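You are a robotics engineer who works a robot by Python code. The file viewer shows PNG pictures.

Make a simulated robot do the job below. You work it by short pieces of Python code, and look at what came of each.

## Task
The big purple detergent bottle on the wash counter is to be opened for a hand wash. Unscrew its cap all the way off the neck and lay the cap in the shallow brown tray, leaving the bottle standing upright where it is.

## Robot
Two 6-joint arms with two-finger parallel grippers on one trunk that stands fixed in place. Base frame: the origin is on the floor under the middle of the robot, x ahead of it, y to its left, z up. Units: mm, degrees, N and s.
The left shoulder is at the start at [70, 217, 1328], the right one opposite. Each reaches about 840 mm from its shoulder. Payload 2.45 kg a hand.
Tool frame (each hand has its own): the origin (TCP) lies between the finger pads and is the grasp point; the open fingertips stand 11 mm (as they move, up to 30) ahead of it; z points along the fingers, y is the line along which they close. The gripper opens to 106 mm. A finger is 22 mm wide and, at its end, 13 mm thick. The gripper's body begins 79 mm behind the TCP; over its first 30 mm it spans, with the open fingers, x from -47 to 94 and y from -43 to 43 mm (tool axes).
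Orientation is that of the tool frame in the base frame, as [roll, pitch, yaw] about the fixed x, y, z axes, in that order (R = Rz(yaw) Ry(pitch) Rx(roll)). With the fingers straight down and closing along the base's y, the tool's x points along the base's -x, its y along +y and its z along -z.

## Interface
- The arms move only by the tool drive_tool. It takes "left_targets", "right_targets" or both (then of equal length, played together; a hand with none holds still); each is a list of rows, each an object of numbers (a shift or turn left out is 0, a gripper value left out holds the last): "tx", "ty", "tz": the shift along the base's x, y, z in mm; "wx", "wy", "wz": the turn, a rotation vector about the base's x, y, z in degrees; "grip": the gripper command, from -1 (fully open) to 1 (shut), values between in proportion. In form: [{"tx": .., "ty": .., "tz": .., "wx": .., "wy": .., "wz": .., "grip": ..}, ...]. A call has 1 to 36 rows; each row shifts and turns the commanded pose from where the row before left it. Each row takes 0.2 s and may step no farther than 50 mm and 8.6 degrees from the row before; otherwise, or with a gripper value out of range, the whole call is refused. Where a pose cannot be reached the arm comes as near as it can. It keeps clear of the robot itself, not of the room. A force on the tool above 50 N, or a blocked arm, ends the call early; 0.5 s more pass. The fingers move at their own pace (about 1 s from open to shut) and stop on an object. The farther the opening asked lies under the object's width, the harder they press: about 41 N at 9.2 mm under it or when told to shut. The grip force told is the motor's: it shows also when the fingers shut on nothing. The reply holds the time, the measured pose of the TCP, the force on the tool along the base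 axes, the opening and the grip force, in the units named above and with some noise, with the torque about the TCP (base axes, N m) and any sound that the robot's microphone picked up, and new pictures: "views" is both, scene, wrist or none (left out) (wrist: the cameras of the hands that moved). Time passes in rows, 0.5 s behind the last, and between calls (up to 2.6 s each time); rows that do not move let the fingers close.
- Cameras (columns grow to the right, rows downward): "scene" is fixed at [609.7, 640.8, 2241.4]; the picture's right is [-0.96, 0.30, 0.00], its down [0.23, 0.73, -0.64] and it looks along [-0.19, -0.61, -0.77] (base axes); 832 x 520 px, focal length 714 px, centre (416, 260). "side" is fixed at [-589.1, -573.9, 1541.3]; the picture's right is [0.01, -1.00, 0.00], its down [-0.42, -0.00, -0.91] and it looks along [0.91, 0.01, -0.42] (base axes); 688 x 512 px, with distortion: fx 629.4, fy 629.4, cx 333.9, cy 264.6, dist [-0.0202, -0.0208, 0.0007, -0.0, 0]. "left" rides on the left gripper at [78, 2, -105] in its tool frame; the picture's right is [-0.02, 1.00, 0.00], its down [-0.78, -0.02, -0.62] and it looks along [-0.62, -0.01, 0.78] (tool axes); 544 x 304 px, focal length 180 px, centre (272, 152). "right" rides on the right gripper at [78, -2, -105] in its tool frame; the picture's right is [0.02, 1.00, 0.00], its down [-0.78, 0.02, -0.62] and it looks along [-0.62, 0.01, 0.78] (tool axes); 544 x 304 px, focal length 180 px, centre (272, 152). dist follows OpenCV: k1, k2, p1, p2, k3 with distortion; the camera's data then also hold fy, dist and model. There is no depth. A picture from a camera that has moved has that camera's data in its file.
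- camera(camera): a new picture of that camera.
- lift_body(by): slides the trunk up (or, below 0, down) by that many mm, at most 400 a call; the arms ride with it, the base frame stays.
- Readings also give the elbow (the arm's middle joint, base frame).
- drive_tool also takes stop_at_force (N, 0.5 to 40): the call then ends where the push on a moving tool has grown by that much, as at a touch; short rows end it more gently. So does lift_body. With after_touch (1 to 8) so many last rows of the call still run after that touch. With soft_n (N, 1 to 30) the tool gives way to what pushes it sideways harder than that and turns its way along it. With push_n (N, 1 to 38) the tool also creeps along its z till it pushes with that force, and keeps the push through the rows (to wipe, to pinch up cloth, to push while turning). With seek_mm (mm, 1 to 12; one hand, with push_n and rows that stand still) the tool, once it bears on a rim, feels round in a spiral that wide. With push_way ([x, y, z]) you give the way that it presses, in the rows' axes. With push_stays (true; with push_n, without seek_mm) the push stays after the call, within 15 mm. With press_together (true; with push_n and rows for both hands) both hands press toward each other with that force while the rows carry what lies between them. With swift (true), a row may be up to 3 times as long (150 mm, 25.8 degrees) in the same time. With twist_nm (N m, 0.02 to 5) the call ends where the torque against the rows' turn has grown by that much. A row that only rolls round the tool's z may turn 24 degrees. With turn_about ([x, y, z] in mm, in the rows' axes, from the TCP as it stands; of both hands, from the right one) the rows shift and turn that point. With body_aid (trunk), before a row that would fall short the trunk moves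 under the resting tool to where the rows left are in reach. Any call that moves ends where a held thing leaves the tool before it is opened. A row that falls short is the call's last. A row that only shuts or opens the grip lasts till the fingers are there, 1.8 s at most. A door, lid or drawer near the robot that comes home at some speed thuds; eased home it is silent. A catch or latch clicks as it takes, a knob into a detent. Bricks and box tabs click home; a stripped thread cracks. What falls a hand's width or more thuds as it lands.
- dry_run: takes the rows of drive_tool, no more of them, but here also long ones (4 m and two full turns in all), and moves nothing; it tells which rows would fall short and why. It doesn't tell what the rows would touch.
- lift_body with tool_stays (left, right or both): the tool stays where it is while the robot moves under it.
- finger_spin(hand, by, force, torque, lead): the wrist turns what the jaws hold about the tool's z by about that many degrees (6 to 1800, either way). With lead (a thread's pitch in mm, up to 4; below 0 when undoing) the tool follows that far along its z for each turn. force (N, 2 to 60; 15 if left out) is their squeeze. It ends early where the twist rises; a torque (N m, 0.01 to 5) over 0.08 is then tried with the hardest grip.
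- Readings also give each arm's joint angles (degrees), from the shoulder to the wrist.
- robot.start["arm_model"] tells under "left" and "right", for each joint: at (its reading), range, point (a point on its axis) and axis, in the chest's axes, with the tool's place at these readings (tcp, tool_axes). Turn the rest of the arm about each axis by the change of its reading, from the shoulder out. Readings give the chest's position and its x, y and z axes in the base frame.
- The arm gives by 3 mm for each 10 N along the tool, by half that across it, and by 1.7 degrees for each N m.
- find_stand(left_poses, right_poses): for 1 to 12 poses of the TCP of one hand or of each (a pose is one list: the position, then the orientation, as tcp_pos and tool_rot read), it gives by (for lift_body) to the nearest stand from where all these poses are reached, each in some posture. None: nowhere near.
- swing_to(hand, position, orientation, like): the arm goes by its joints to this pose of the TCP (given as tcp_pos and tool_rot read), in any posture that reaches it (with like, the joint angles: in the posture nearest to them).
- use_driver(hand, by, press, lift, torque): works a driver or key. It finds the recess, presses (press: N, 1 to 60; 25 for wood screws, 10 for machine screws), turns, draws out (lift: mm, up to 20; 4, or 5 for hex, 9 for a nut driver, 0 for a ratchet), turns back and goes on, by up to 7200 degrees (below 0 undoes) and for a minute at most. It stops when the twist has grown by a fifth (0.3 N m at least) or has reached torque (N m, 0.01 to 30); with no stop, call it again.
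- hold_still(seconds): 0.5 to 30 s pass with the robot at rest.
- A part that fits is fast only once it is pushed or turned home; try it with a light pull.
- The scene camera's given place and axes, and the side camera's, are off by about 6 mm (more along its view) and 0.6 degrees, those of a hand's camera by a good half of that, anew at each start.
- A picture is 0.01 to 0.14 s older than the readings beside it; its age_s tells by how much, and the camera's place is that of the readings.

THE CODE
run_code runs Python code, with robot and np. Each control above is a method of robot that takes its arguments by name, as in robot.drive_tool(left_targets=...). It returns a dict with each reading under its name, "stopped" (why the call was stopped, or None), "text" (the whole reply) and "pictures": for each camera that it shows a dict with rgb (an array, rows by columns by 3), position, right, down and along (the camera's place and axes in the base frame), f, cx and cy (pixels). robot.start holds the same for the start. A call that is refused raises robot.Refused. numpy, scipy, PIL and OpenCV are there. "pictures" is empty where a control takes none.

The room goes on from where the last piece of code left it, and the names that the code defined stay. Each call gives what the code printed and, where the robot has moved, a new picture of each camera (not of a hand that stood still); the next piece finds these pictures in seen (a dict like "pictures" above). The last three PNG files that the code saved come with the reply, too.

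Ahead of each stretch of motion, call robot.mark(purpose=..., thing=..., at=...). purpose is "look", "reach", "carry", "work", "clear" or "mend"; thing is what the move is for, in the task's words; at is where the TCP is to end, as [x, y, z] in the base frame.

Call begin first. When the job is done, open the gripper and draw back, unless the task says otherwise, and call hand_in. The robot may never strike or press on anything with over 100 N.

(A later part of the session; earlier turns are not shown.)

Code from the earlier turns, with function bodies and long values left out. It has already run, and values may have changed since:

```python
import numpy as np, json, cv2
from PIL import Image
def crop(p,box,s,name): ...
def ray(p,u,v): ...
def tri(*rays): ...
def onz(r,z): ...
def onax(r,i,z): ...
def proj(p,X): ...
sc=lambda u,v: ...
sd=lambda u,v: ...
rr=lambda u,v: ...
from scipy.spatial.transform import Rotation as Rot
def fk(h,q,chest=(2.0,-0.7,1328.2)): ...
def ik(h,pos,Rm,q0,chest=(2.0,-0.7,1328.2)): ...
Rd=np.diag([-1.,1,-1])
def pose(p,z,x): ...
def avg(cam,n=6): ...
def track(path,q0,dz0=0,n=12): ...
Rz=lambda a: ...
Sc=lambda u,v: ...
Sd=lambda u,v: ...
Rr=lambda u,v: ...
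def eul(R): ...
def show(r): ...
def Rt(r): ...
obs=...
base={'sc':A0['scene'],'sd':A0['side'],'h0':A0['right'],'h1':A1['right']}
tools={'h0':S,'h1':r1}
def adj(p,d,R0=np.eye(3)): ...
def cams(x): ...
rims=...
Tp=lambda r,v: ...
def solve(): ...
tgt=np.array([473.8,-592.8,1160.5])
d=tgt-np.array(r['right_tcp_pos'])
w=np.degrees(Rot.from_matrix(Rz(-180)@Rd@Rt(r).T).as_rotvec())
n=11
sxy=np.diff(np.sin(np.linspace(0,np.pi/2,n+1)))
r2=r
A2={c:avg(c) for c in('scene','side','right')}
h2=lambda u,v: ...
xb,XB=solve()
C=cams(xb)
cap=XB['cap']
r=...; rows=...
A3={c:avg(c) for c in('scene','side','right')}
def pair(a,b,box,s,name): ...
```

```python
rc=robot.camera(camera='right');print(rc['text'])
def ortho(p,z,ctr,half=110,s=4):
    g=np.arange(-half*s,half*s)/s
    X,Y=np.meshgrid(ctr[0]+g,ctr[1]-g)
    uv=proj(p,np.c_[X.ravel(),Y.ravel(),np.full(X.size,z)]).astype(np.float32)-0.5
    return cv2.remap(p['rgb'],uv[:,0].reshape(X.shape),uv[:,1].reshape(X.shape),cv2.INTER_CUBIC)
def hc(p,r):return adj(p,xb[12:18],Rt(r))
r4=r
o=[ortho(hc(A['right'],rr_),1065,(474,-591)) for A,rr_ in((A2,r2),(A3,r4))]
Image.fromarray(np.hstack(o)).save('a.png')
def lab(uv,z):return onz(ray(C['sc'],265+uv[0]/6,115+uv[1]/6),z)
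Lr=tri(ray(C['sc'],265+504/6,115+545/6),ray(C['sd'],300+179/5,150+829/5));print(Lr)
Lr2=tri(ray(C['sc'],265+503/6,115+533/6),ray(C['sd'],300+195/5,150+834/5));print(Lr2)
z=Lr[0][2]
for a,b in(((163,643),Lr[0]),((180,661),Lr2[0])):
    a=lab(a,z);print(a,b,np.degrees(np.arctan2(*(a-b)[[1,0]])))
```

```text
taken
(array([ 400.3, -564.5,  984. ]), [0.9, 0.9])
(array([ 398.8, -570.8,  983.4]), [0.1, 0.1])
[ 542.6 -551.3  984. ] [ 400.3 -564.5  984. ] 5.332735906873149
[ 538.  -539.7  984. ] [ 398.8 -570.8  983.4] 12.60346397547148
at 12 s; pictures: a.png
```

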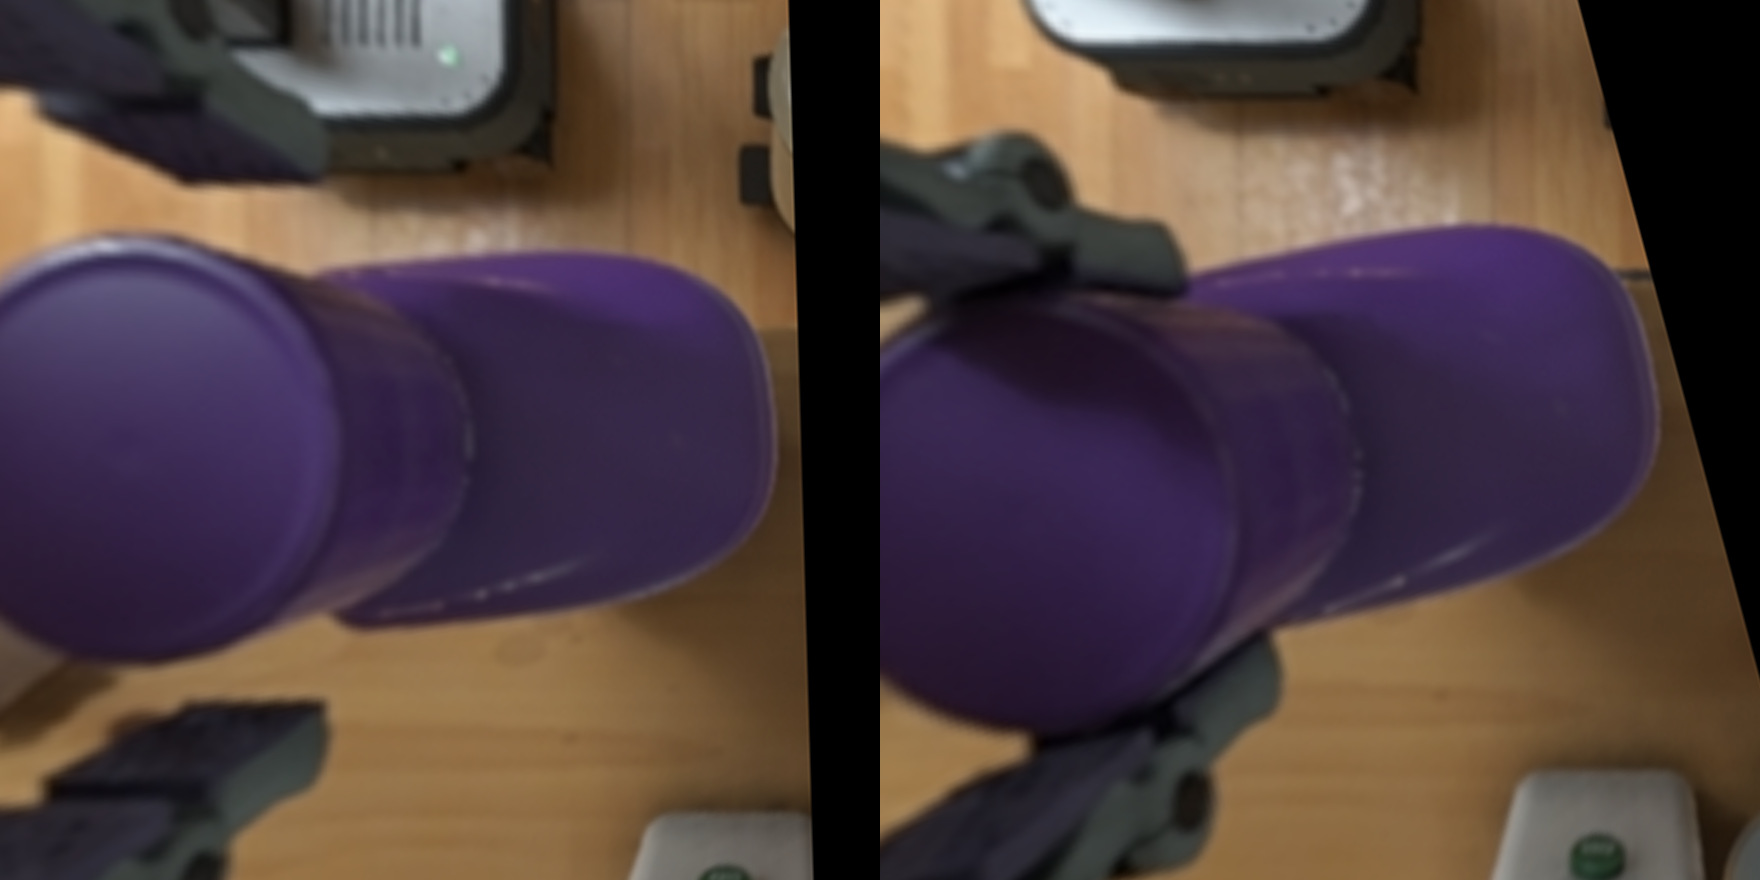

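```python
rows=[{} for _ in range(4)]+[dict(wz=7) for _ in range(2)]
r=robot.drive_tool(right_targets=rows,push_n=38);show(r);r5=r
A4={c:avg(c) for c in('scene','side','right')}
pair(A3['right'],A4['right'],(180,0,370,220),4,'a.png')
pair(A3['side'],A4['side'],(300,150,400,380),5,'b.png')
pair(A3['scene'],A4['scene'],(265,115,365,260),6,'c.png')
```

```text
clock: 13.7
right_tcp_pos: [473.6, -589.8, 1158.8]
right_tool_rot: [179.0, -0.4, 28.4]
right_contact_force: [0.5, -3.2, 37.7]
right_ft_torque: [-0.09, -0.12, -0.5]
right_gripper_width: 57.1
right_finger_force: 38.2
right_joint angles: [29.1, 53.5, 0.0, 64.1, 45.7, -101.2, 130.5]
right_elbow: [181.8, -455.5, 1326.2]
right joints allow a turn about the tool's z of: [40.0, -300.0]
trunk travel left (down, up): [-938.0, 2.0]
chest position: [-1.7, 4.5, 1465.8]
chest axes: [[1.0, -0.0001, 0.0017], [0.0001, 1.0, -0.0034], [-0.0017, 0.0034, 1.0]]
at 14 s; pictures: scene, right, side, a.png, b.png, c.png
```

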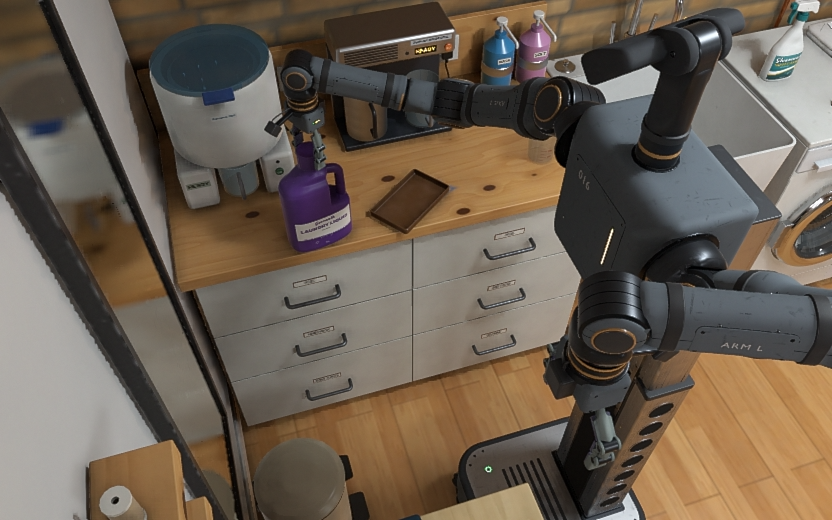

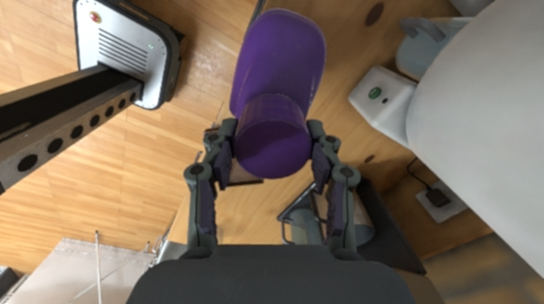

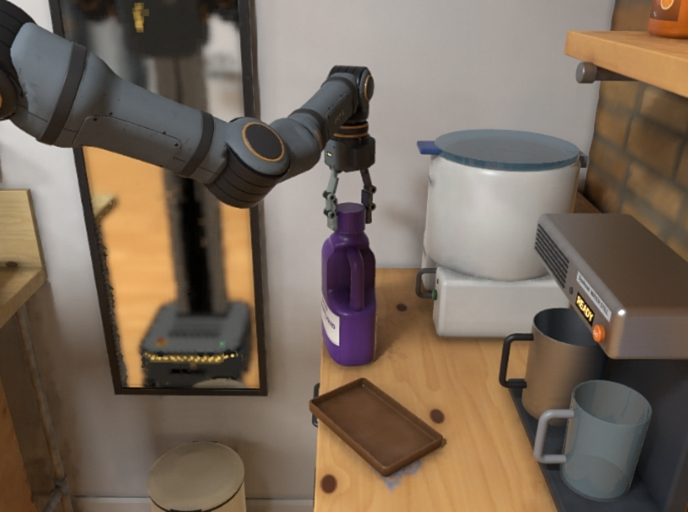

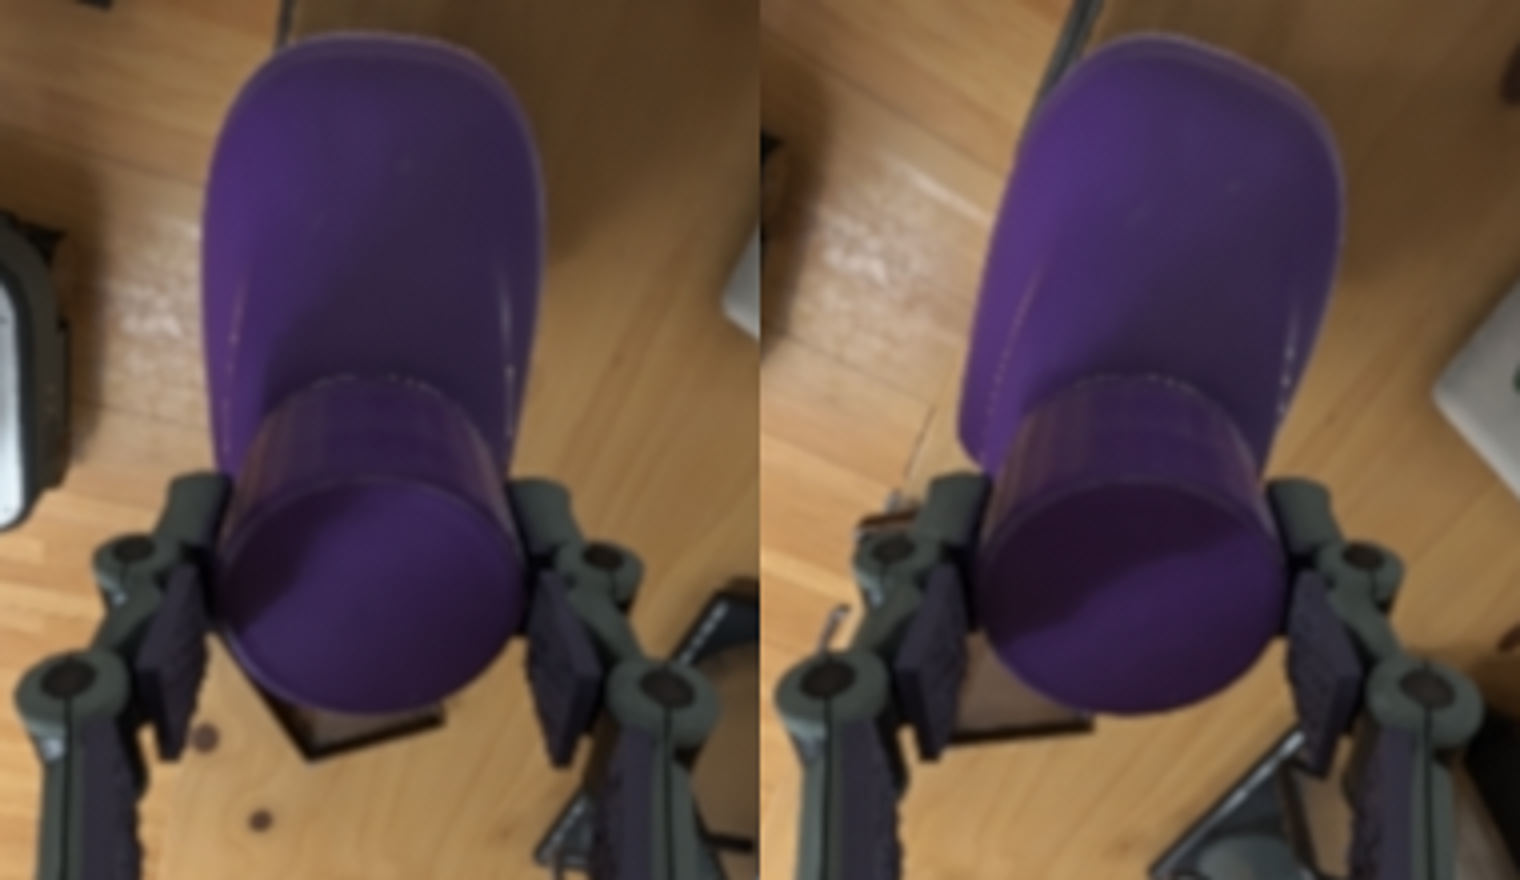

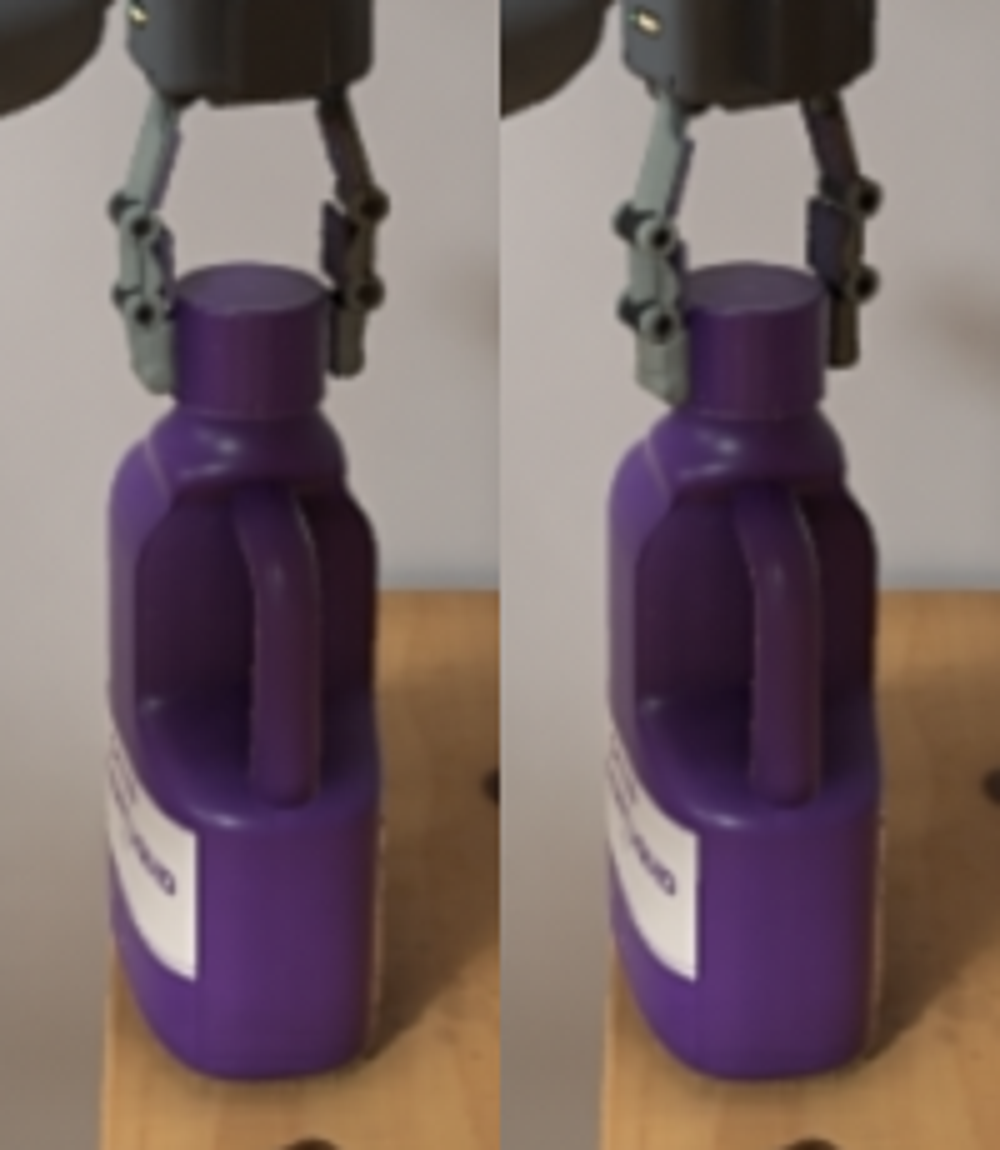

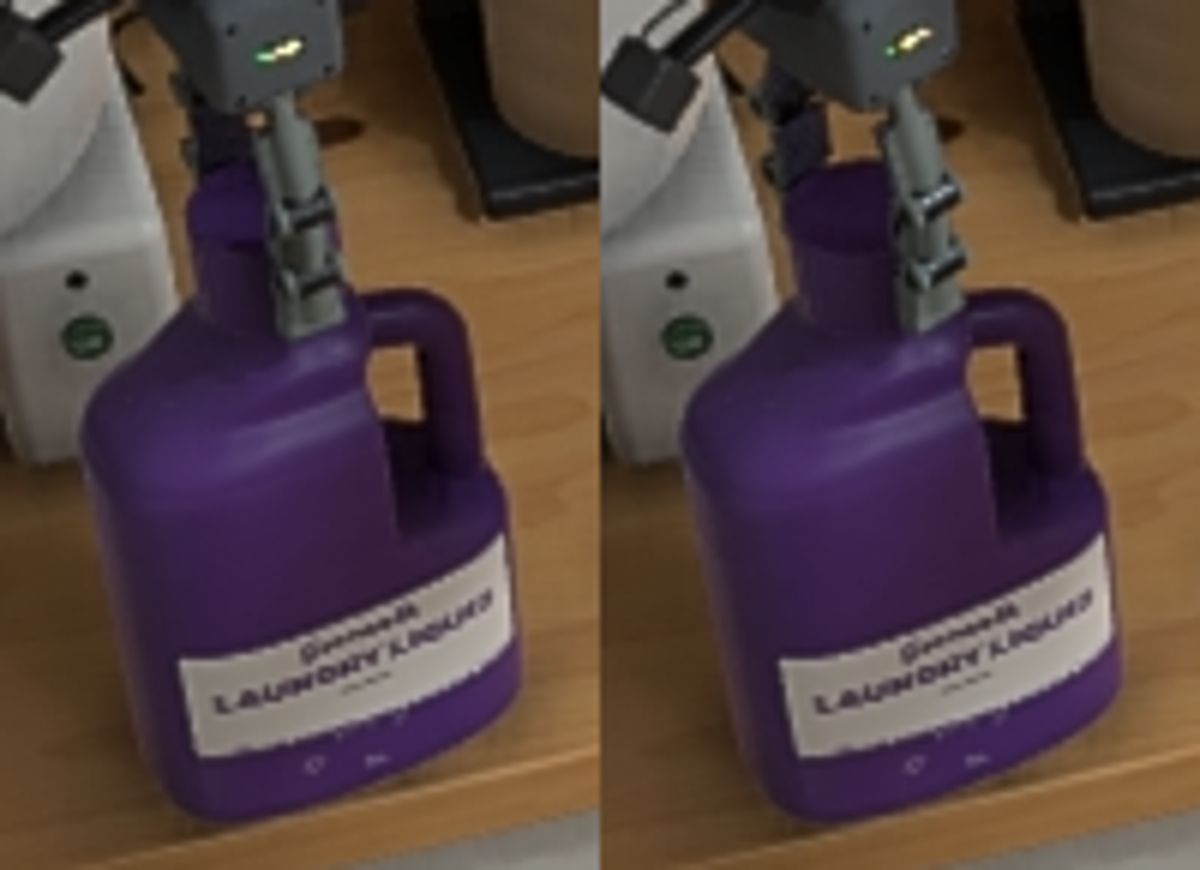

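```python
r=robot.drive_tool(right_targets=[dict(wz=12) for _ in range(5)],push_n=25);show(r)
if r['stopped'] is None and abs(r['right_ft_torque'][2])<0.3:
    r=robot.drive_tool(right_targets=[dict(wz=17) for _ in range(14)],push_n=3);show(r)
r6=r
A5={c:avg(c) for c in('scene','side','right')}
pair(A4['right'],A5['right'],(180,0,370,220),4,'a.png')
pair(A4['side'],A5['side'],(300,150,400,380),5,'b.png')
pair(A4['scene'],A5['scene'],(265,115,365,260),6,'c.png')
```

```text
clock: 15.4
right_tcp_pos: [473.6, -590.0, 1160.1]
right_tool_rot: [179.1, 0.1, 89.0]
right_contact_force: [2.4, -2.7, 26.8]
right_ft_torque: [0.35, -0.32, -0.13]
right_gripper_width: 57.1
right_finger_force: 38.2
right_joint angles: [28.9, 54.0, 0.0, 64.3, 46.9, -101.3, 70.0]
right_elbow: [178.6, -458.3, 1326.9]
right joints allow a turn about the tool's z of: [100.0, -240.0]
trunk travel left (down, up): [-938.0, 2.0]
chest position: [-0.5, 4.1, 1466.9]
chest axes: [[1.0, 0.0001, 0.0004], [-0.0001, 1.0, -0.002], [-0.0004, 0.002, 1.0]]
clock: 18.9
right_tcp_pos: [474.4, -589.0, 1163.2]
right_tool_rot: [179.9, 0.2, -32.7]
right_contact_force: [-0.1, 1.8, 4.7]
right_ft_torque: [-0.04, 0.09, -0.01]
right_gripper_width: 57.1
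right_finger_force: 37.6
right_joint angles: [29.7, 53.7, 0.0, 64.5, 46.0, -103.3, -168.2]
right_elbow: [185.0, -457.7, 1331.1]
right joints allow a turn about the tool's z of: [340.0, 0.0]
trunk travel left (down, up): [-938.0, 2.0]
chest position: [2.0, 0.7, 1465.8]
chest axes: [[1.0, -0.0001, -0.0014], [0.0001, 1.0, -0.0002], [0.0014, 0.0002, 1.0]]
at 19 s; pictures: scene, right, left, side, a.png, b.png, c.png
```

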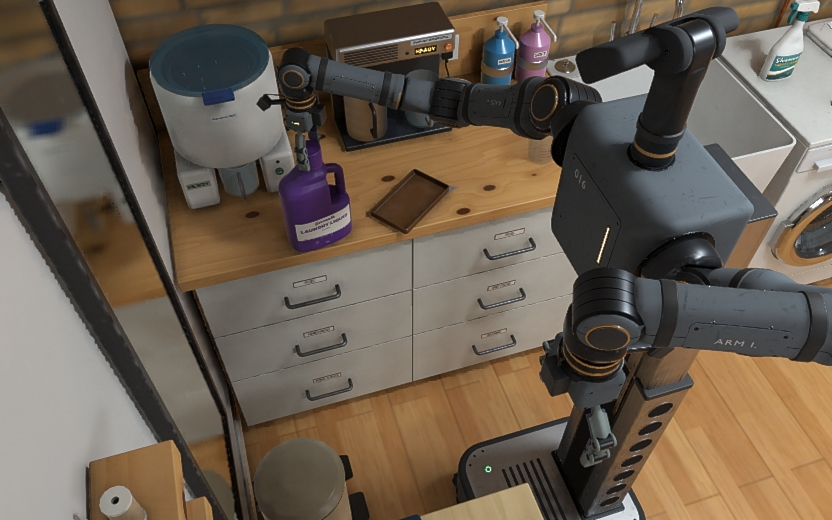

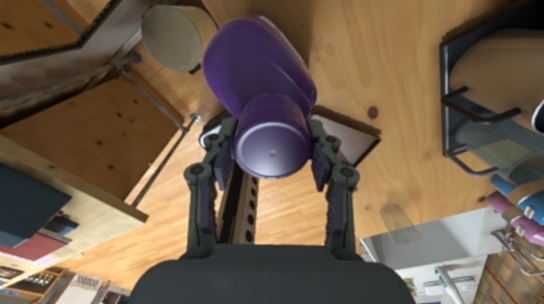

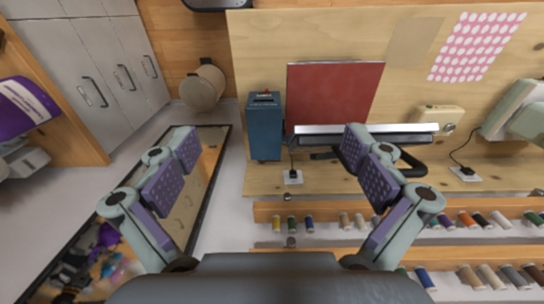

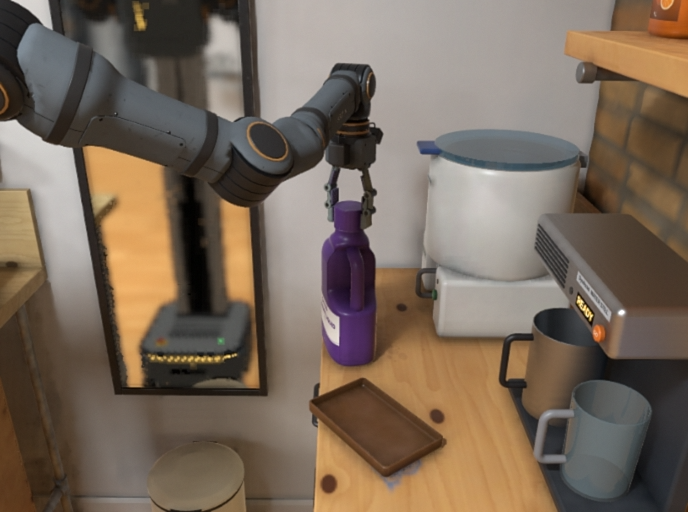

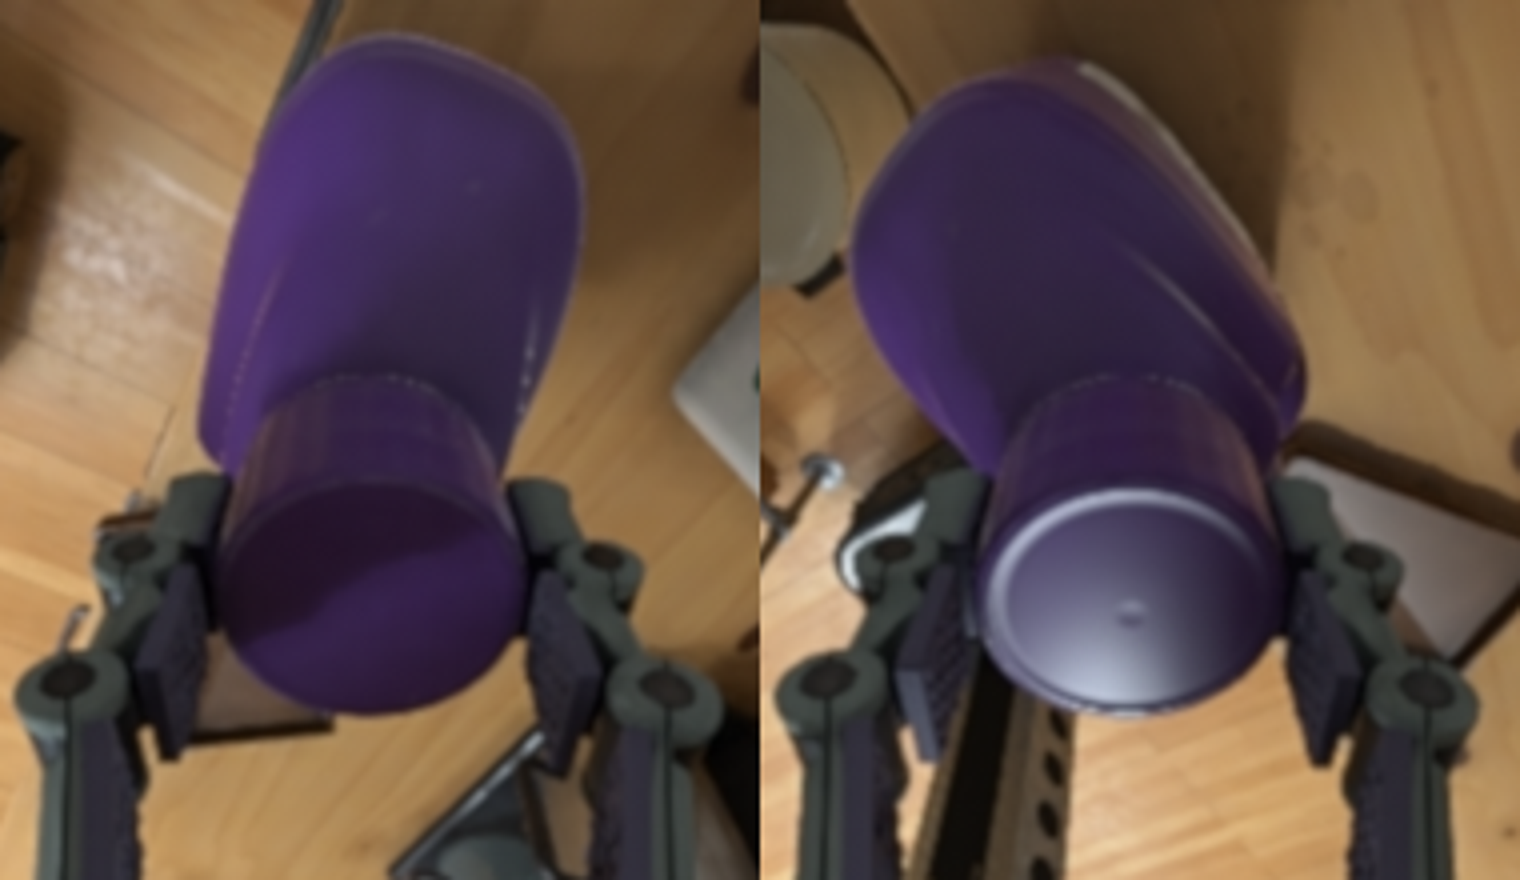

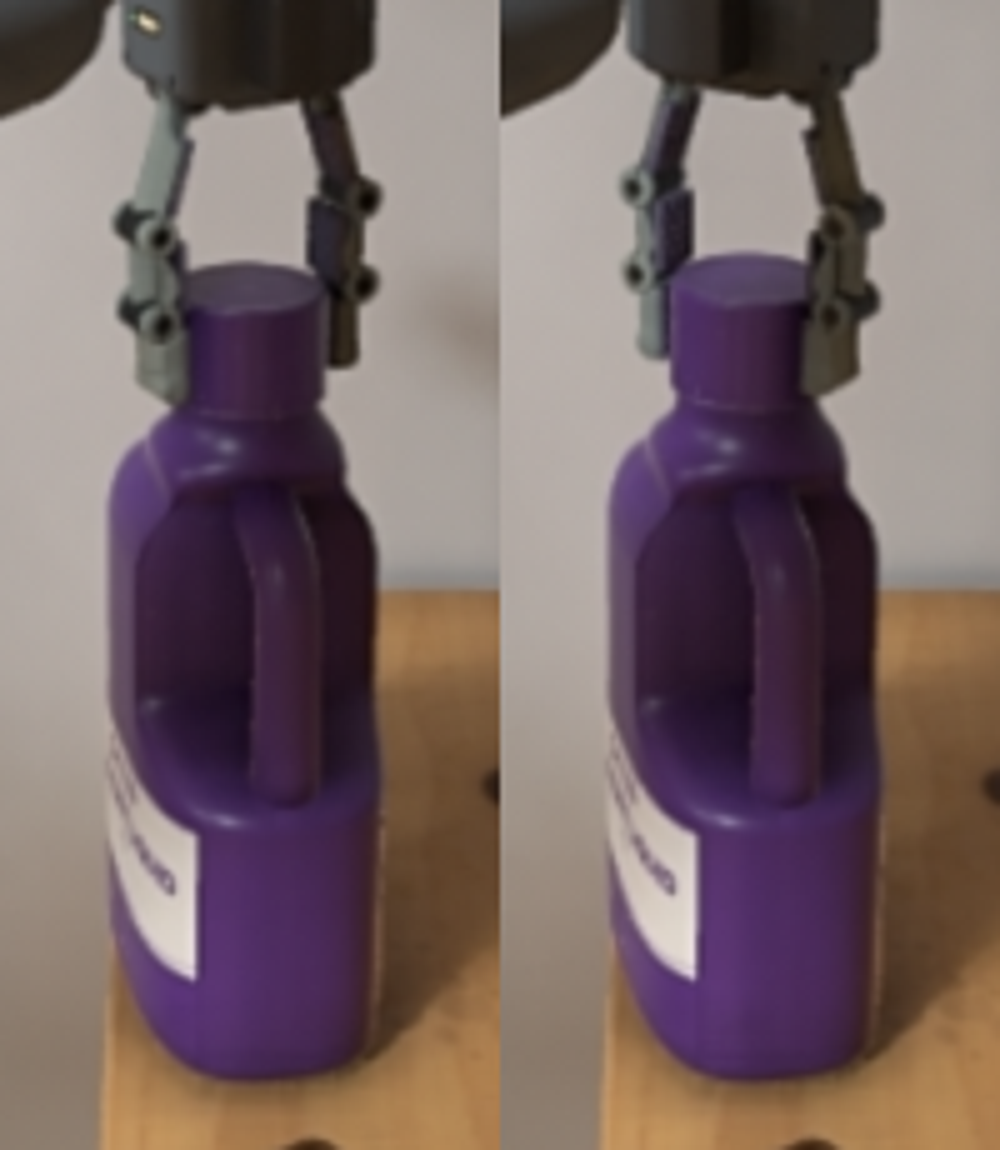

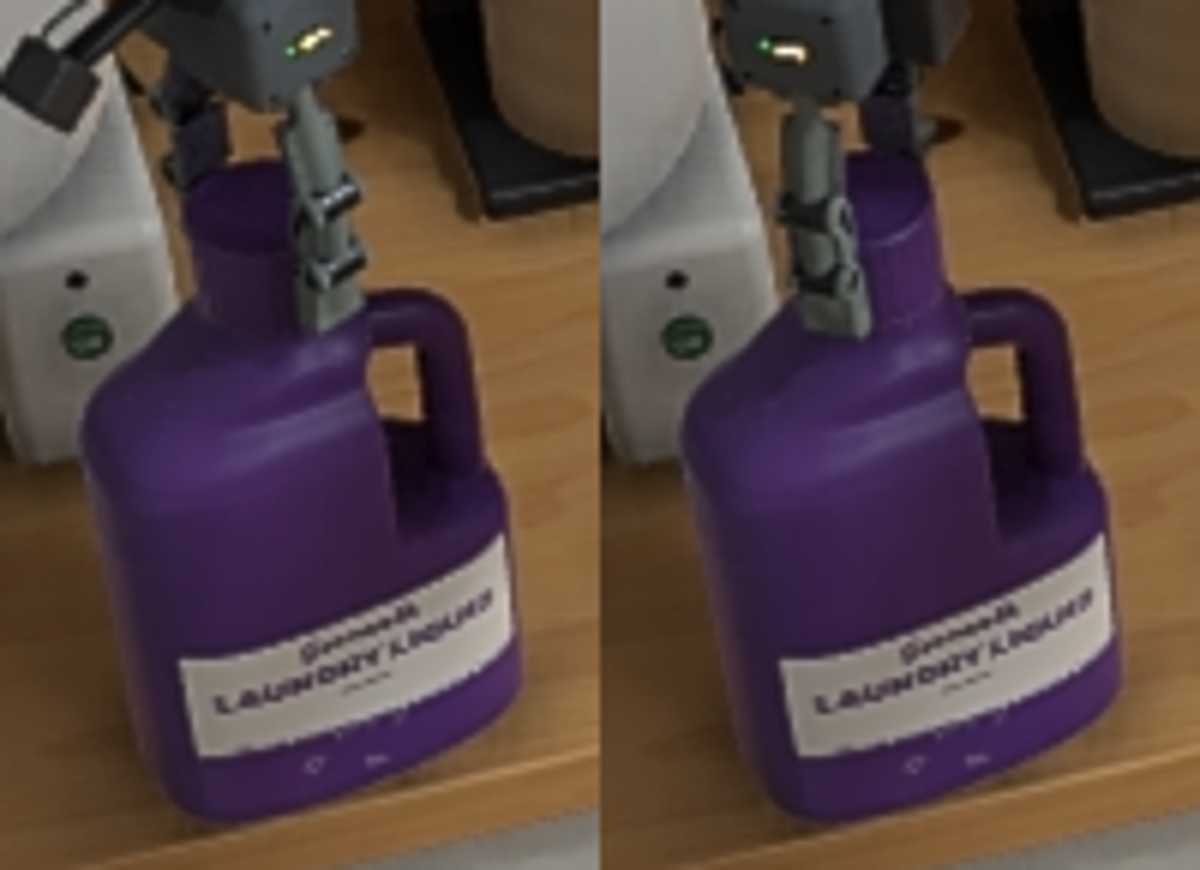

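```python
robot.mark(purpose='work',thing='cap of the purple detergent bottle',at=[474.4,-589.5,1168])
r=robot.drive_tool(right_targets=[dict(tz=1) for _ in range(5)],stop_at_force=9);show(r)
```

```text
clock: 20.3
right_tcp_pos: [473.7, -590.3, 1164.9]
right_tool_rot: [179.9, 0.2, -32.6]
right_contact_force: [-0.7, 1.9, -0.2]
right_ft_torque: [0.02, 0.0, -0.04]
right_gripper_width: 57.1
right_finger_force: 38.6
right_joint angles: [29.6, 54.2, 0.0, 64.9, 46.5, -103.6, -168.1]
right_elbow: [181.8, -457.3, 1326.9]
right joints allow a turn about the tool's z of: [340.0, 0.0]
trunk travel left (down, up): [-939.0, 1.0]
chest position: [3.9, -0.7, 1465.3]
chest axes: [[1.0, 0.0, -0.002], [0.0, 1.0, 0.0004], [0.002, -0.0004, 1.0]]
at 20 s; pictures: scene, side
```

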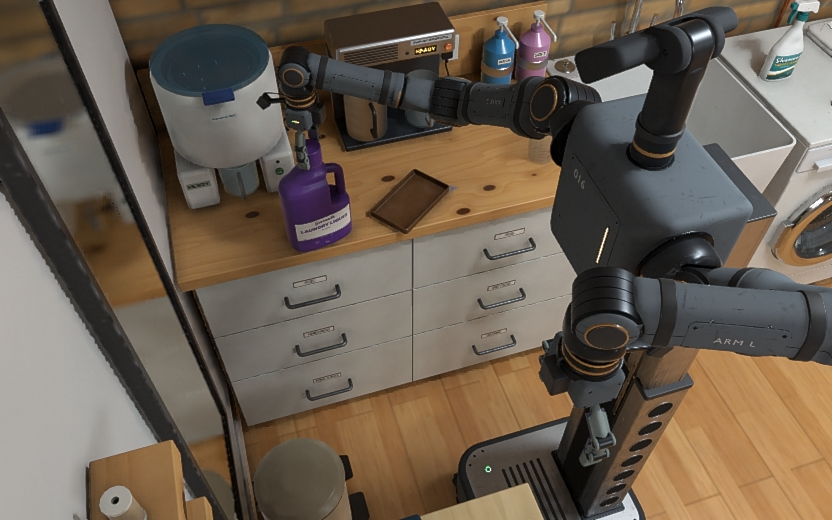

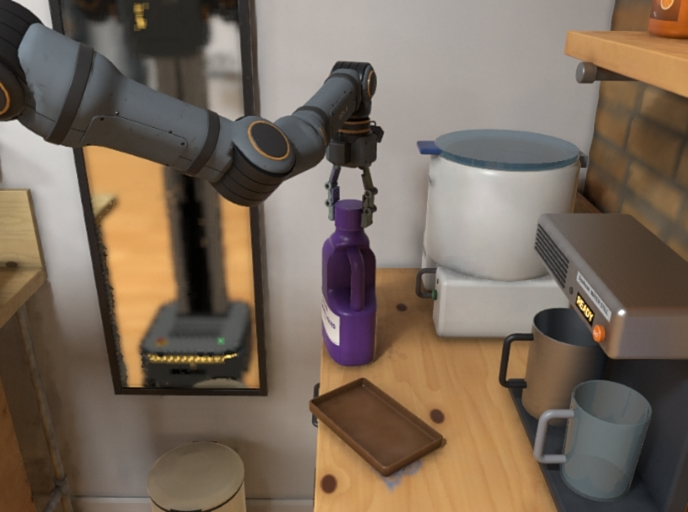

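```python
robot.mark(purpose='carry',thing='cap of the purple detergent bottle',at=[474,-590,1212])
r=robot.drive_tool(right_targets=[dict(tz=t) for t in (1.5,2,2.5,3,4,5,5,5,5,5,5,4)],stop_at_force=6);show(r);r7=r
A6={c:avg(c) for c in('scene','side','right')}
pair(A5['right'],A6['right'],(180,0,370,220),4,'a.png')
pair(A5['side'],A6['side'],(300,130,400,380),5,'b.png')
```

```text
clock: 23.2
right_tcp_pos: [474.7, -591.3, 1212.9]
right_tool_rot: [-180.0, 0.2, -32.6]
right_contact_force: [-0.4, 0.8, 0.9]
right_ft_torque: [0.0, 0.0, -0.03]
right_gripper_width: 57.1
right_finger_force: 38.0
right_joint angles: [34.1, 55.8, 0.0, 66.6, 46.5, -109.4, -167.8]
right_elbow: [186.3, -463.8, 1344.5]
right joints allow a turn about the tool's z of: [340.0, 0.0]
trunk travel left (down, up): [-939.0, 1.0]
chest position: [4.0, -1.1, 1465.3]
chest axes: [[1.0, 0.0, -0.002], [0.0, 1.0, 0.0007], [0.002, -0.0007, 1.0]]
at 23 s; pictures: scene, right, side, a.png, b.png
```

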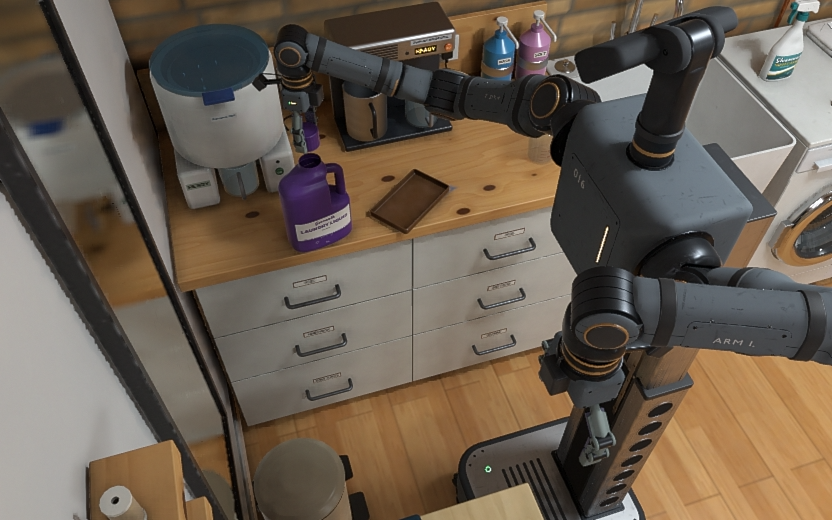

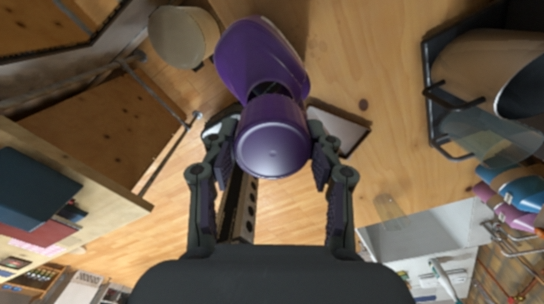

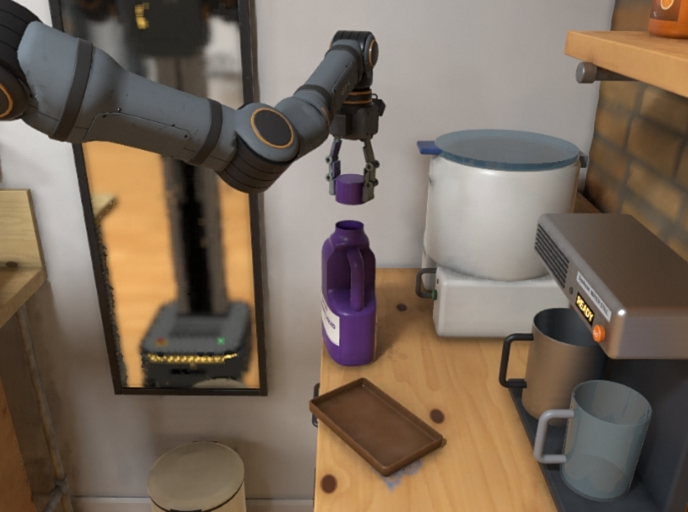

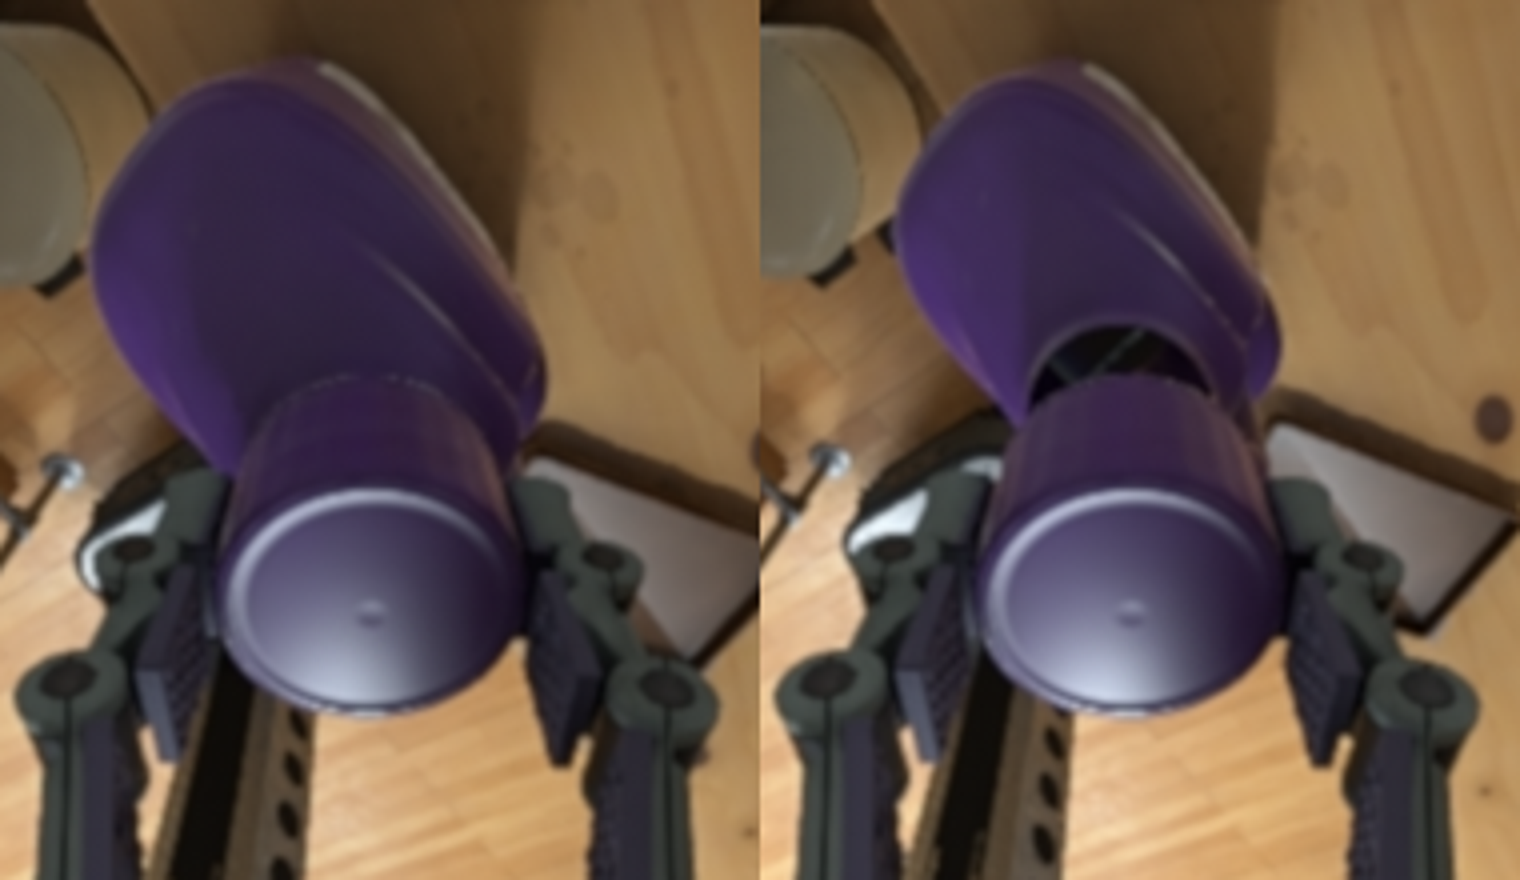

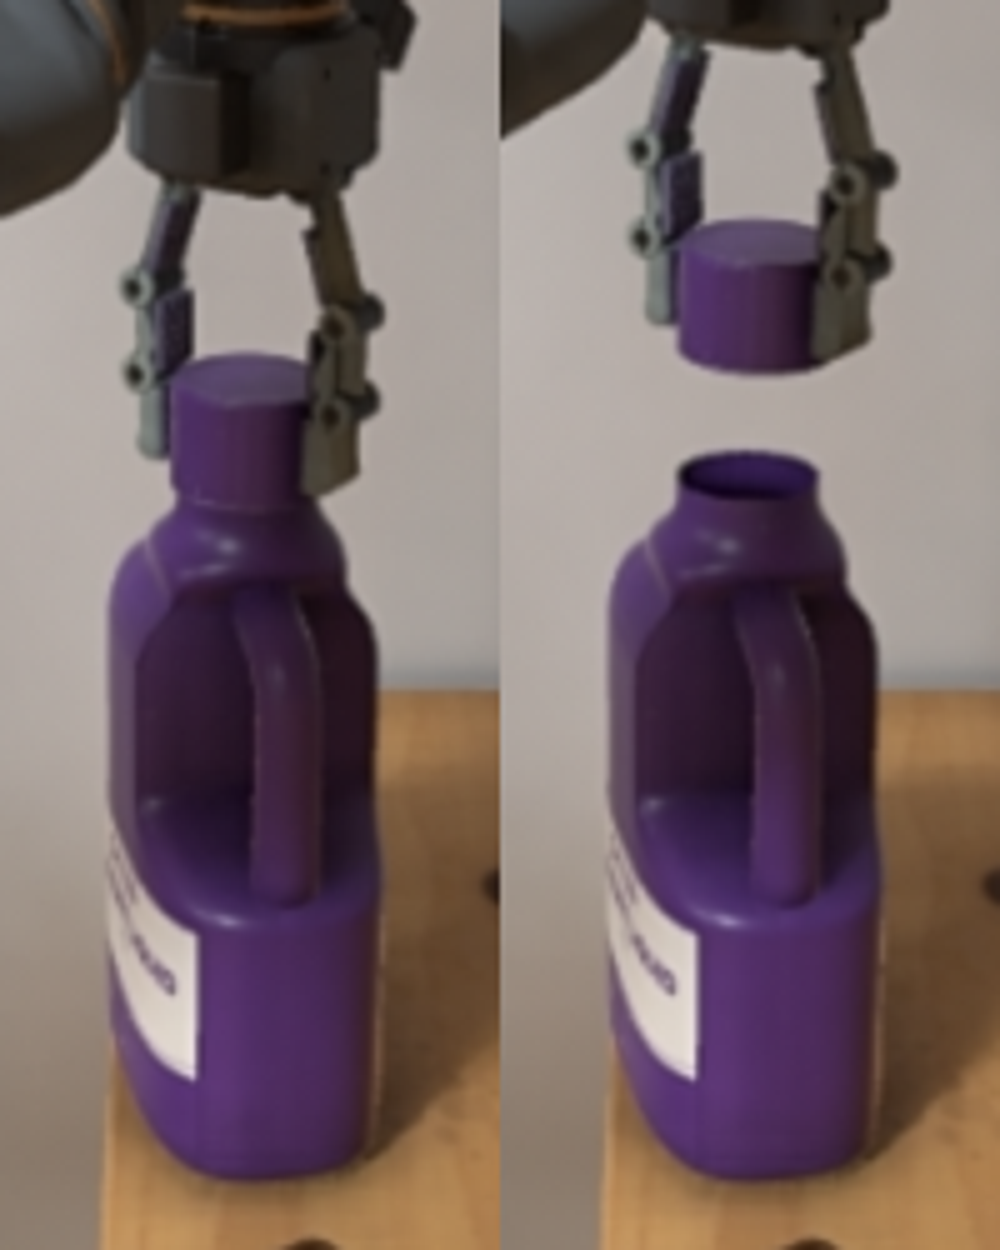

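```python
from scipy.interpolate import CubicSpline
p0=np.array(r7['right_tcp_pos']);chn=tuple(r7['chest position'])
W=np.array([p0,(410,-645,1185),(345,-680,1105),(292,-678,1020),(248,-648,962),(229,-628,931)])
s=np.r_[0,np.cumsum(np.linalg.norm(np.diff(W,axis=0),axis=1))];cs=CubicSpline(s/s[-1],W,bc_type='natural')
n=17;u=np.linspace(0,1,n+1);u=0.75*(3*u**2-2*u**3)+0.25*u
path=cs(u);yaw=-21*u
# bottle as point cloud (rounded box + neck)
a=np.radians(12.6);Rb=Rz(12.6)
bp=np.array([Rb@np.array([x,y,0])+[474,-590,z] for x in np.linspace(-82,80,28) for y in np.linspace(-46,46,15) for z in np.linspace(880,1100,30)]+[[474+35*np.cos(t),-590+35*np.sin(t),z] for t in np.linspace(0,6.28,24) for z in(1110,1125,1140)])
tp=np.array([[x,y,z] for x in(-14,14) for y in(-52,52) for z in(-60,-30,0,28)]+[[28*np.cos(t),28*np.sin(t),35] for t in np.linspace(0,6.28,16)]+[[x,y,-79] for x in(-47,30) for y in(-43,43)]+[[100,y,-79] for y in(-18,18)])
from scipy.spatial import cKDTree
T=cKDTree(bp);q=np.array(r7['right_joint angles'])
for p,yw in zip(path,yaw):
    R=Rz(yw)@Rt(r7);q,e=ik('right',p,R,q,chn)
    print(p,q,'%.1f'%e,'clear %.0f'%T.query(tp@R.T+p)[0].min())
rows_c=[dict(tx=d[0],ty=d[1],tz=d[2],wz=w) for d,w in zip(np.diff(path,axis=0),np.diff(yaw))]
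print(robot.dry_run(right_targets=rows_c+[dict(tz=-20)])['text'])
print('mug handle',tri(ray(C['sd'],503,380),ray(C['sc'],375,137)))
```

```text
[ 474.7 -591.3 1212.9] [  34.1   55.6    0.    66.3   46.3 -109.3 -167.9] 0.0 clear 38
[ 467.7 -597.4 1210.8] [  32.4   57.3    0.    66.6   48.4 -108.3 -167.5] 0.0 clear 36
[ 456.4 -607.2 1207.3] [  29.3   60.     0.    67.    51.9 -106.6 -166.8] 0.0 clear 32
[ 441.5 -619.9 1202. ] [  24.9   63.7    0.    67.2   56.8 -103.8 -166.1] 0.0 clear 27
[ 424.  -634.3 1193.9] [  18.8   68.3    0.    67.2   63.   -99.6 -165.3] 0.0 clear 20
[ 405.  -648.7 1181.1] [  10.7   73.3    0.    67.    70.6  -93.8 -164.6] 0.0 clear 14
[ 385.6 -661.5 1162.1] [   0.5   78.6    0.    66.4   79.4  -86.1 -164.2] 0.0 clear 26
[ 366.4 -671.8 1137.7] [ -11.1   83.3    0.    65.5   88.7  -77.4 -164.4] 0.0 clear 11
[ 347.9 -679.1 1109.7] [ -20.1   85.5    0.    64.3   95.1  -70.3 -165.1] 0.0 clear 11
[ 330.1 -683.3 1080.3] [ -22.7   83.1    0.    63.1   94.8  -67.  -165.4] 0.0 clear 28
[ 312.8 -683.5 1051.5] [ -24.4   80.2    0.    62.3   93.5  -64.3 -165.1] 0.0 clear 44
[ 295.5 -679.4 1024.9] [ -27.5   78.3    0.    62.5   93.6  -60.7 -164.1] 0.0 clear 60
[ 278.2 -670.9 1001.7] [ -32.3   77.7    0.    64.1   95.   -56.3 -162.3] 0.0 clear 74
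[ 262.4 -660.2  981.6] [ -36.6   77.1    0.    66.1   95.7  -52.1 -160. ] 0.0 clear 87
[ 249.4 -649.3  964. ] [ -38.7   75.5    0.    67.8   94.3  -49.5 -157.6] 0.0 clear 97
[ 239.8 -639.8  949.3] [ -39.1   73.3    0.    68.8   91.6  -48.3 -155.5] 0.0 clear 104
[ 233.1 -632.5  938. ] [ -38.8   71.2    0.    69.3   89.1  -47.8 -154. ] 0.0 clear 108
[ 229. -628.  931.] [ -38.6   69.8    0.    69.5   87.5  -47.5 -153.1] 0.0 clear 111
every row is in reach
mug handle (array([ 261.9, -837.4,  943.6]), [1.1, 1.1])
at 23 s; pictures: scene, side
```

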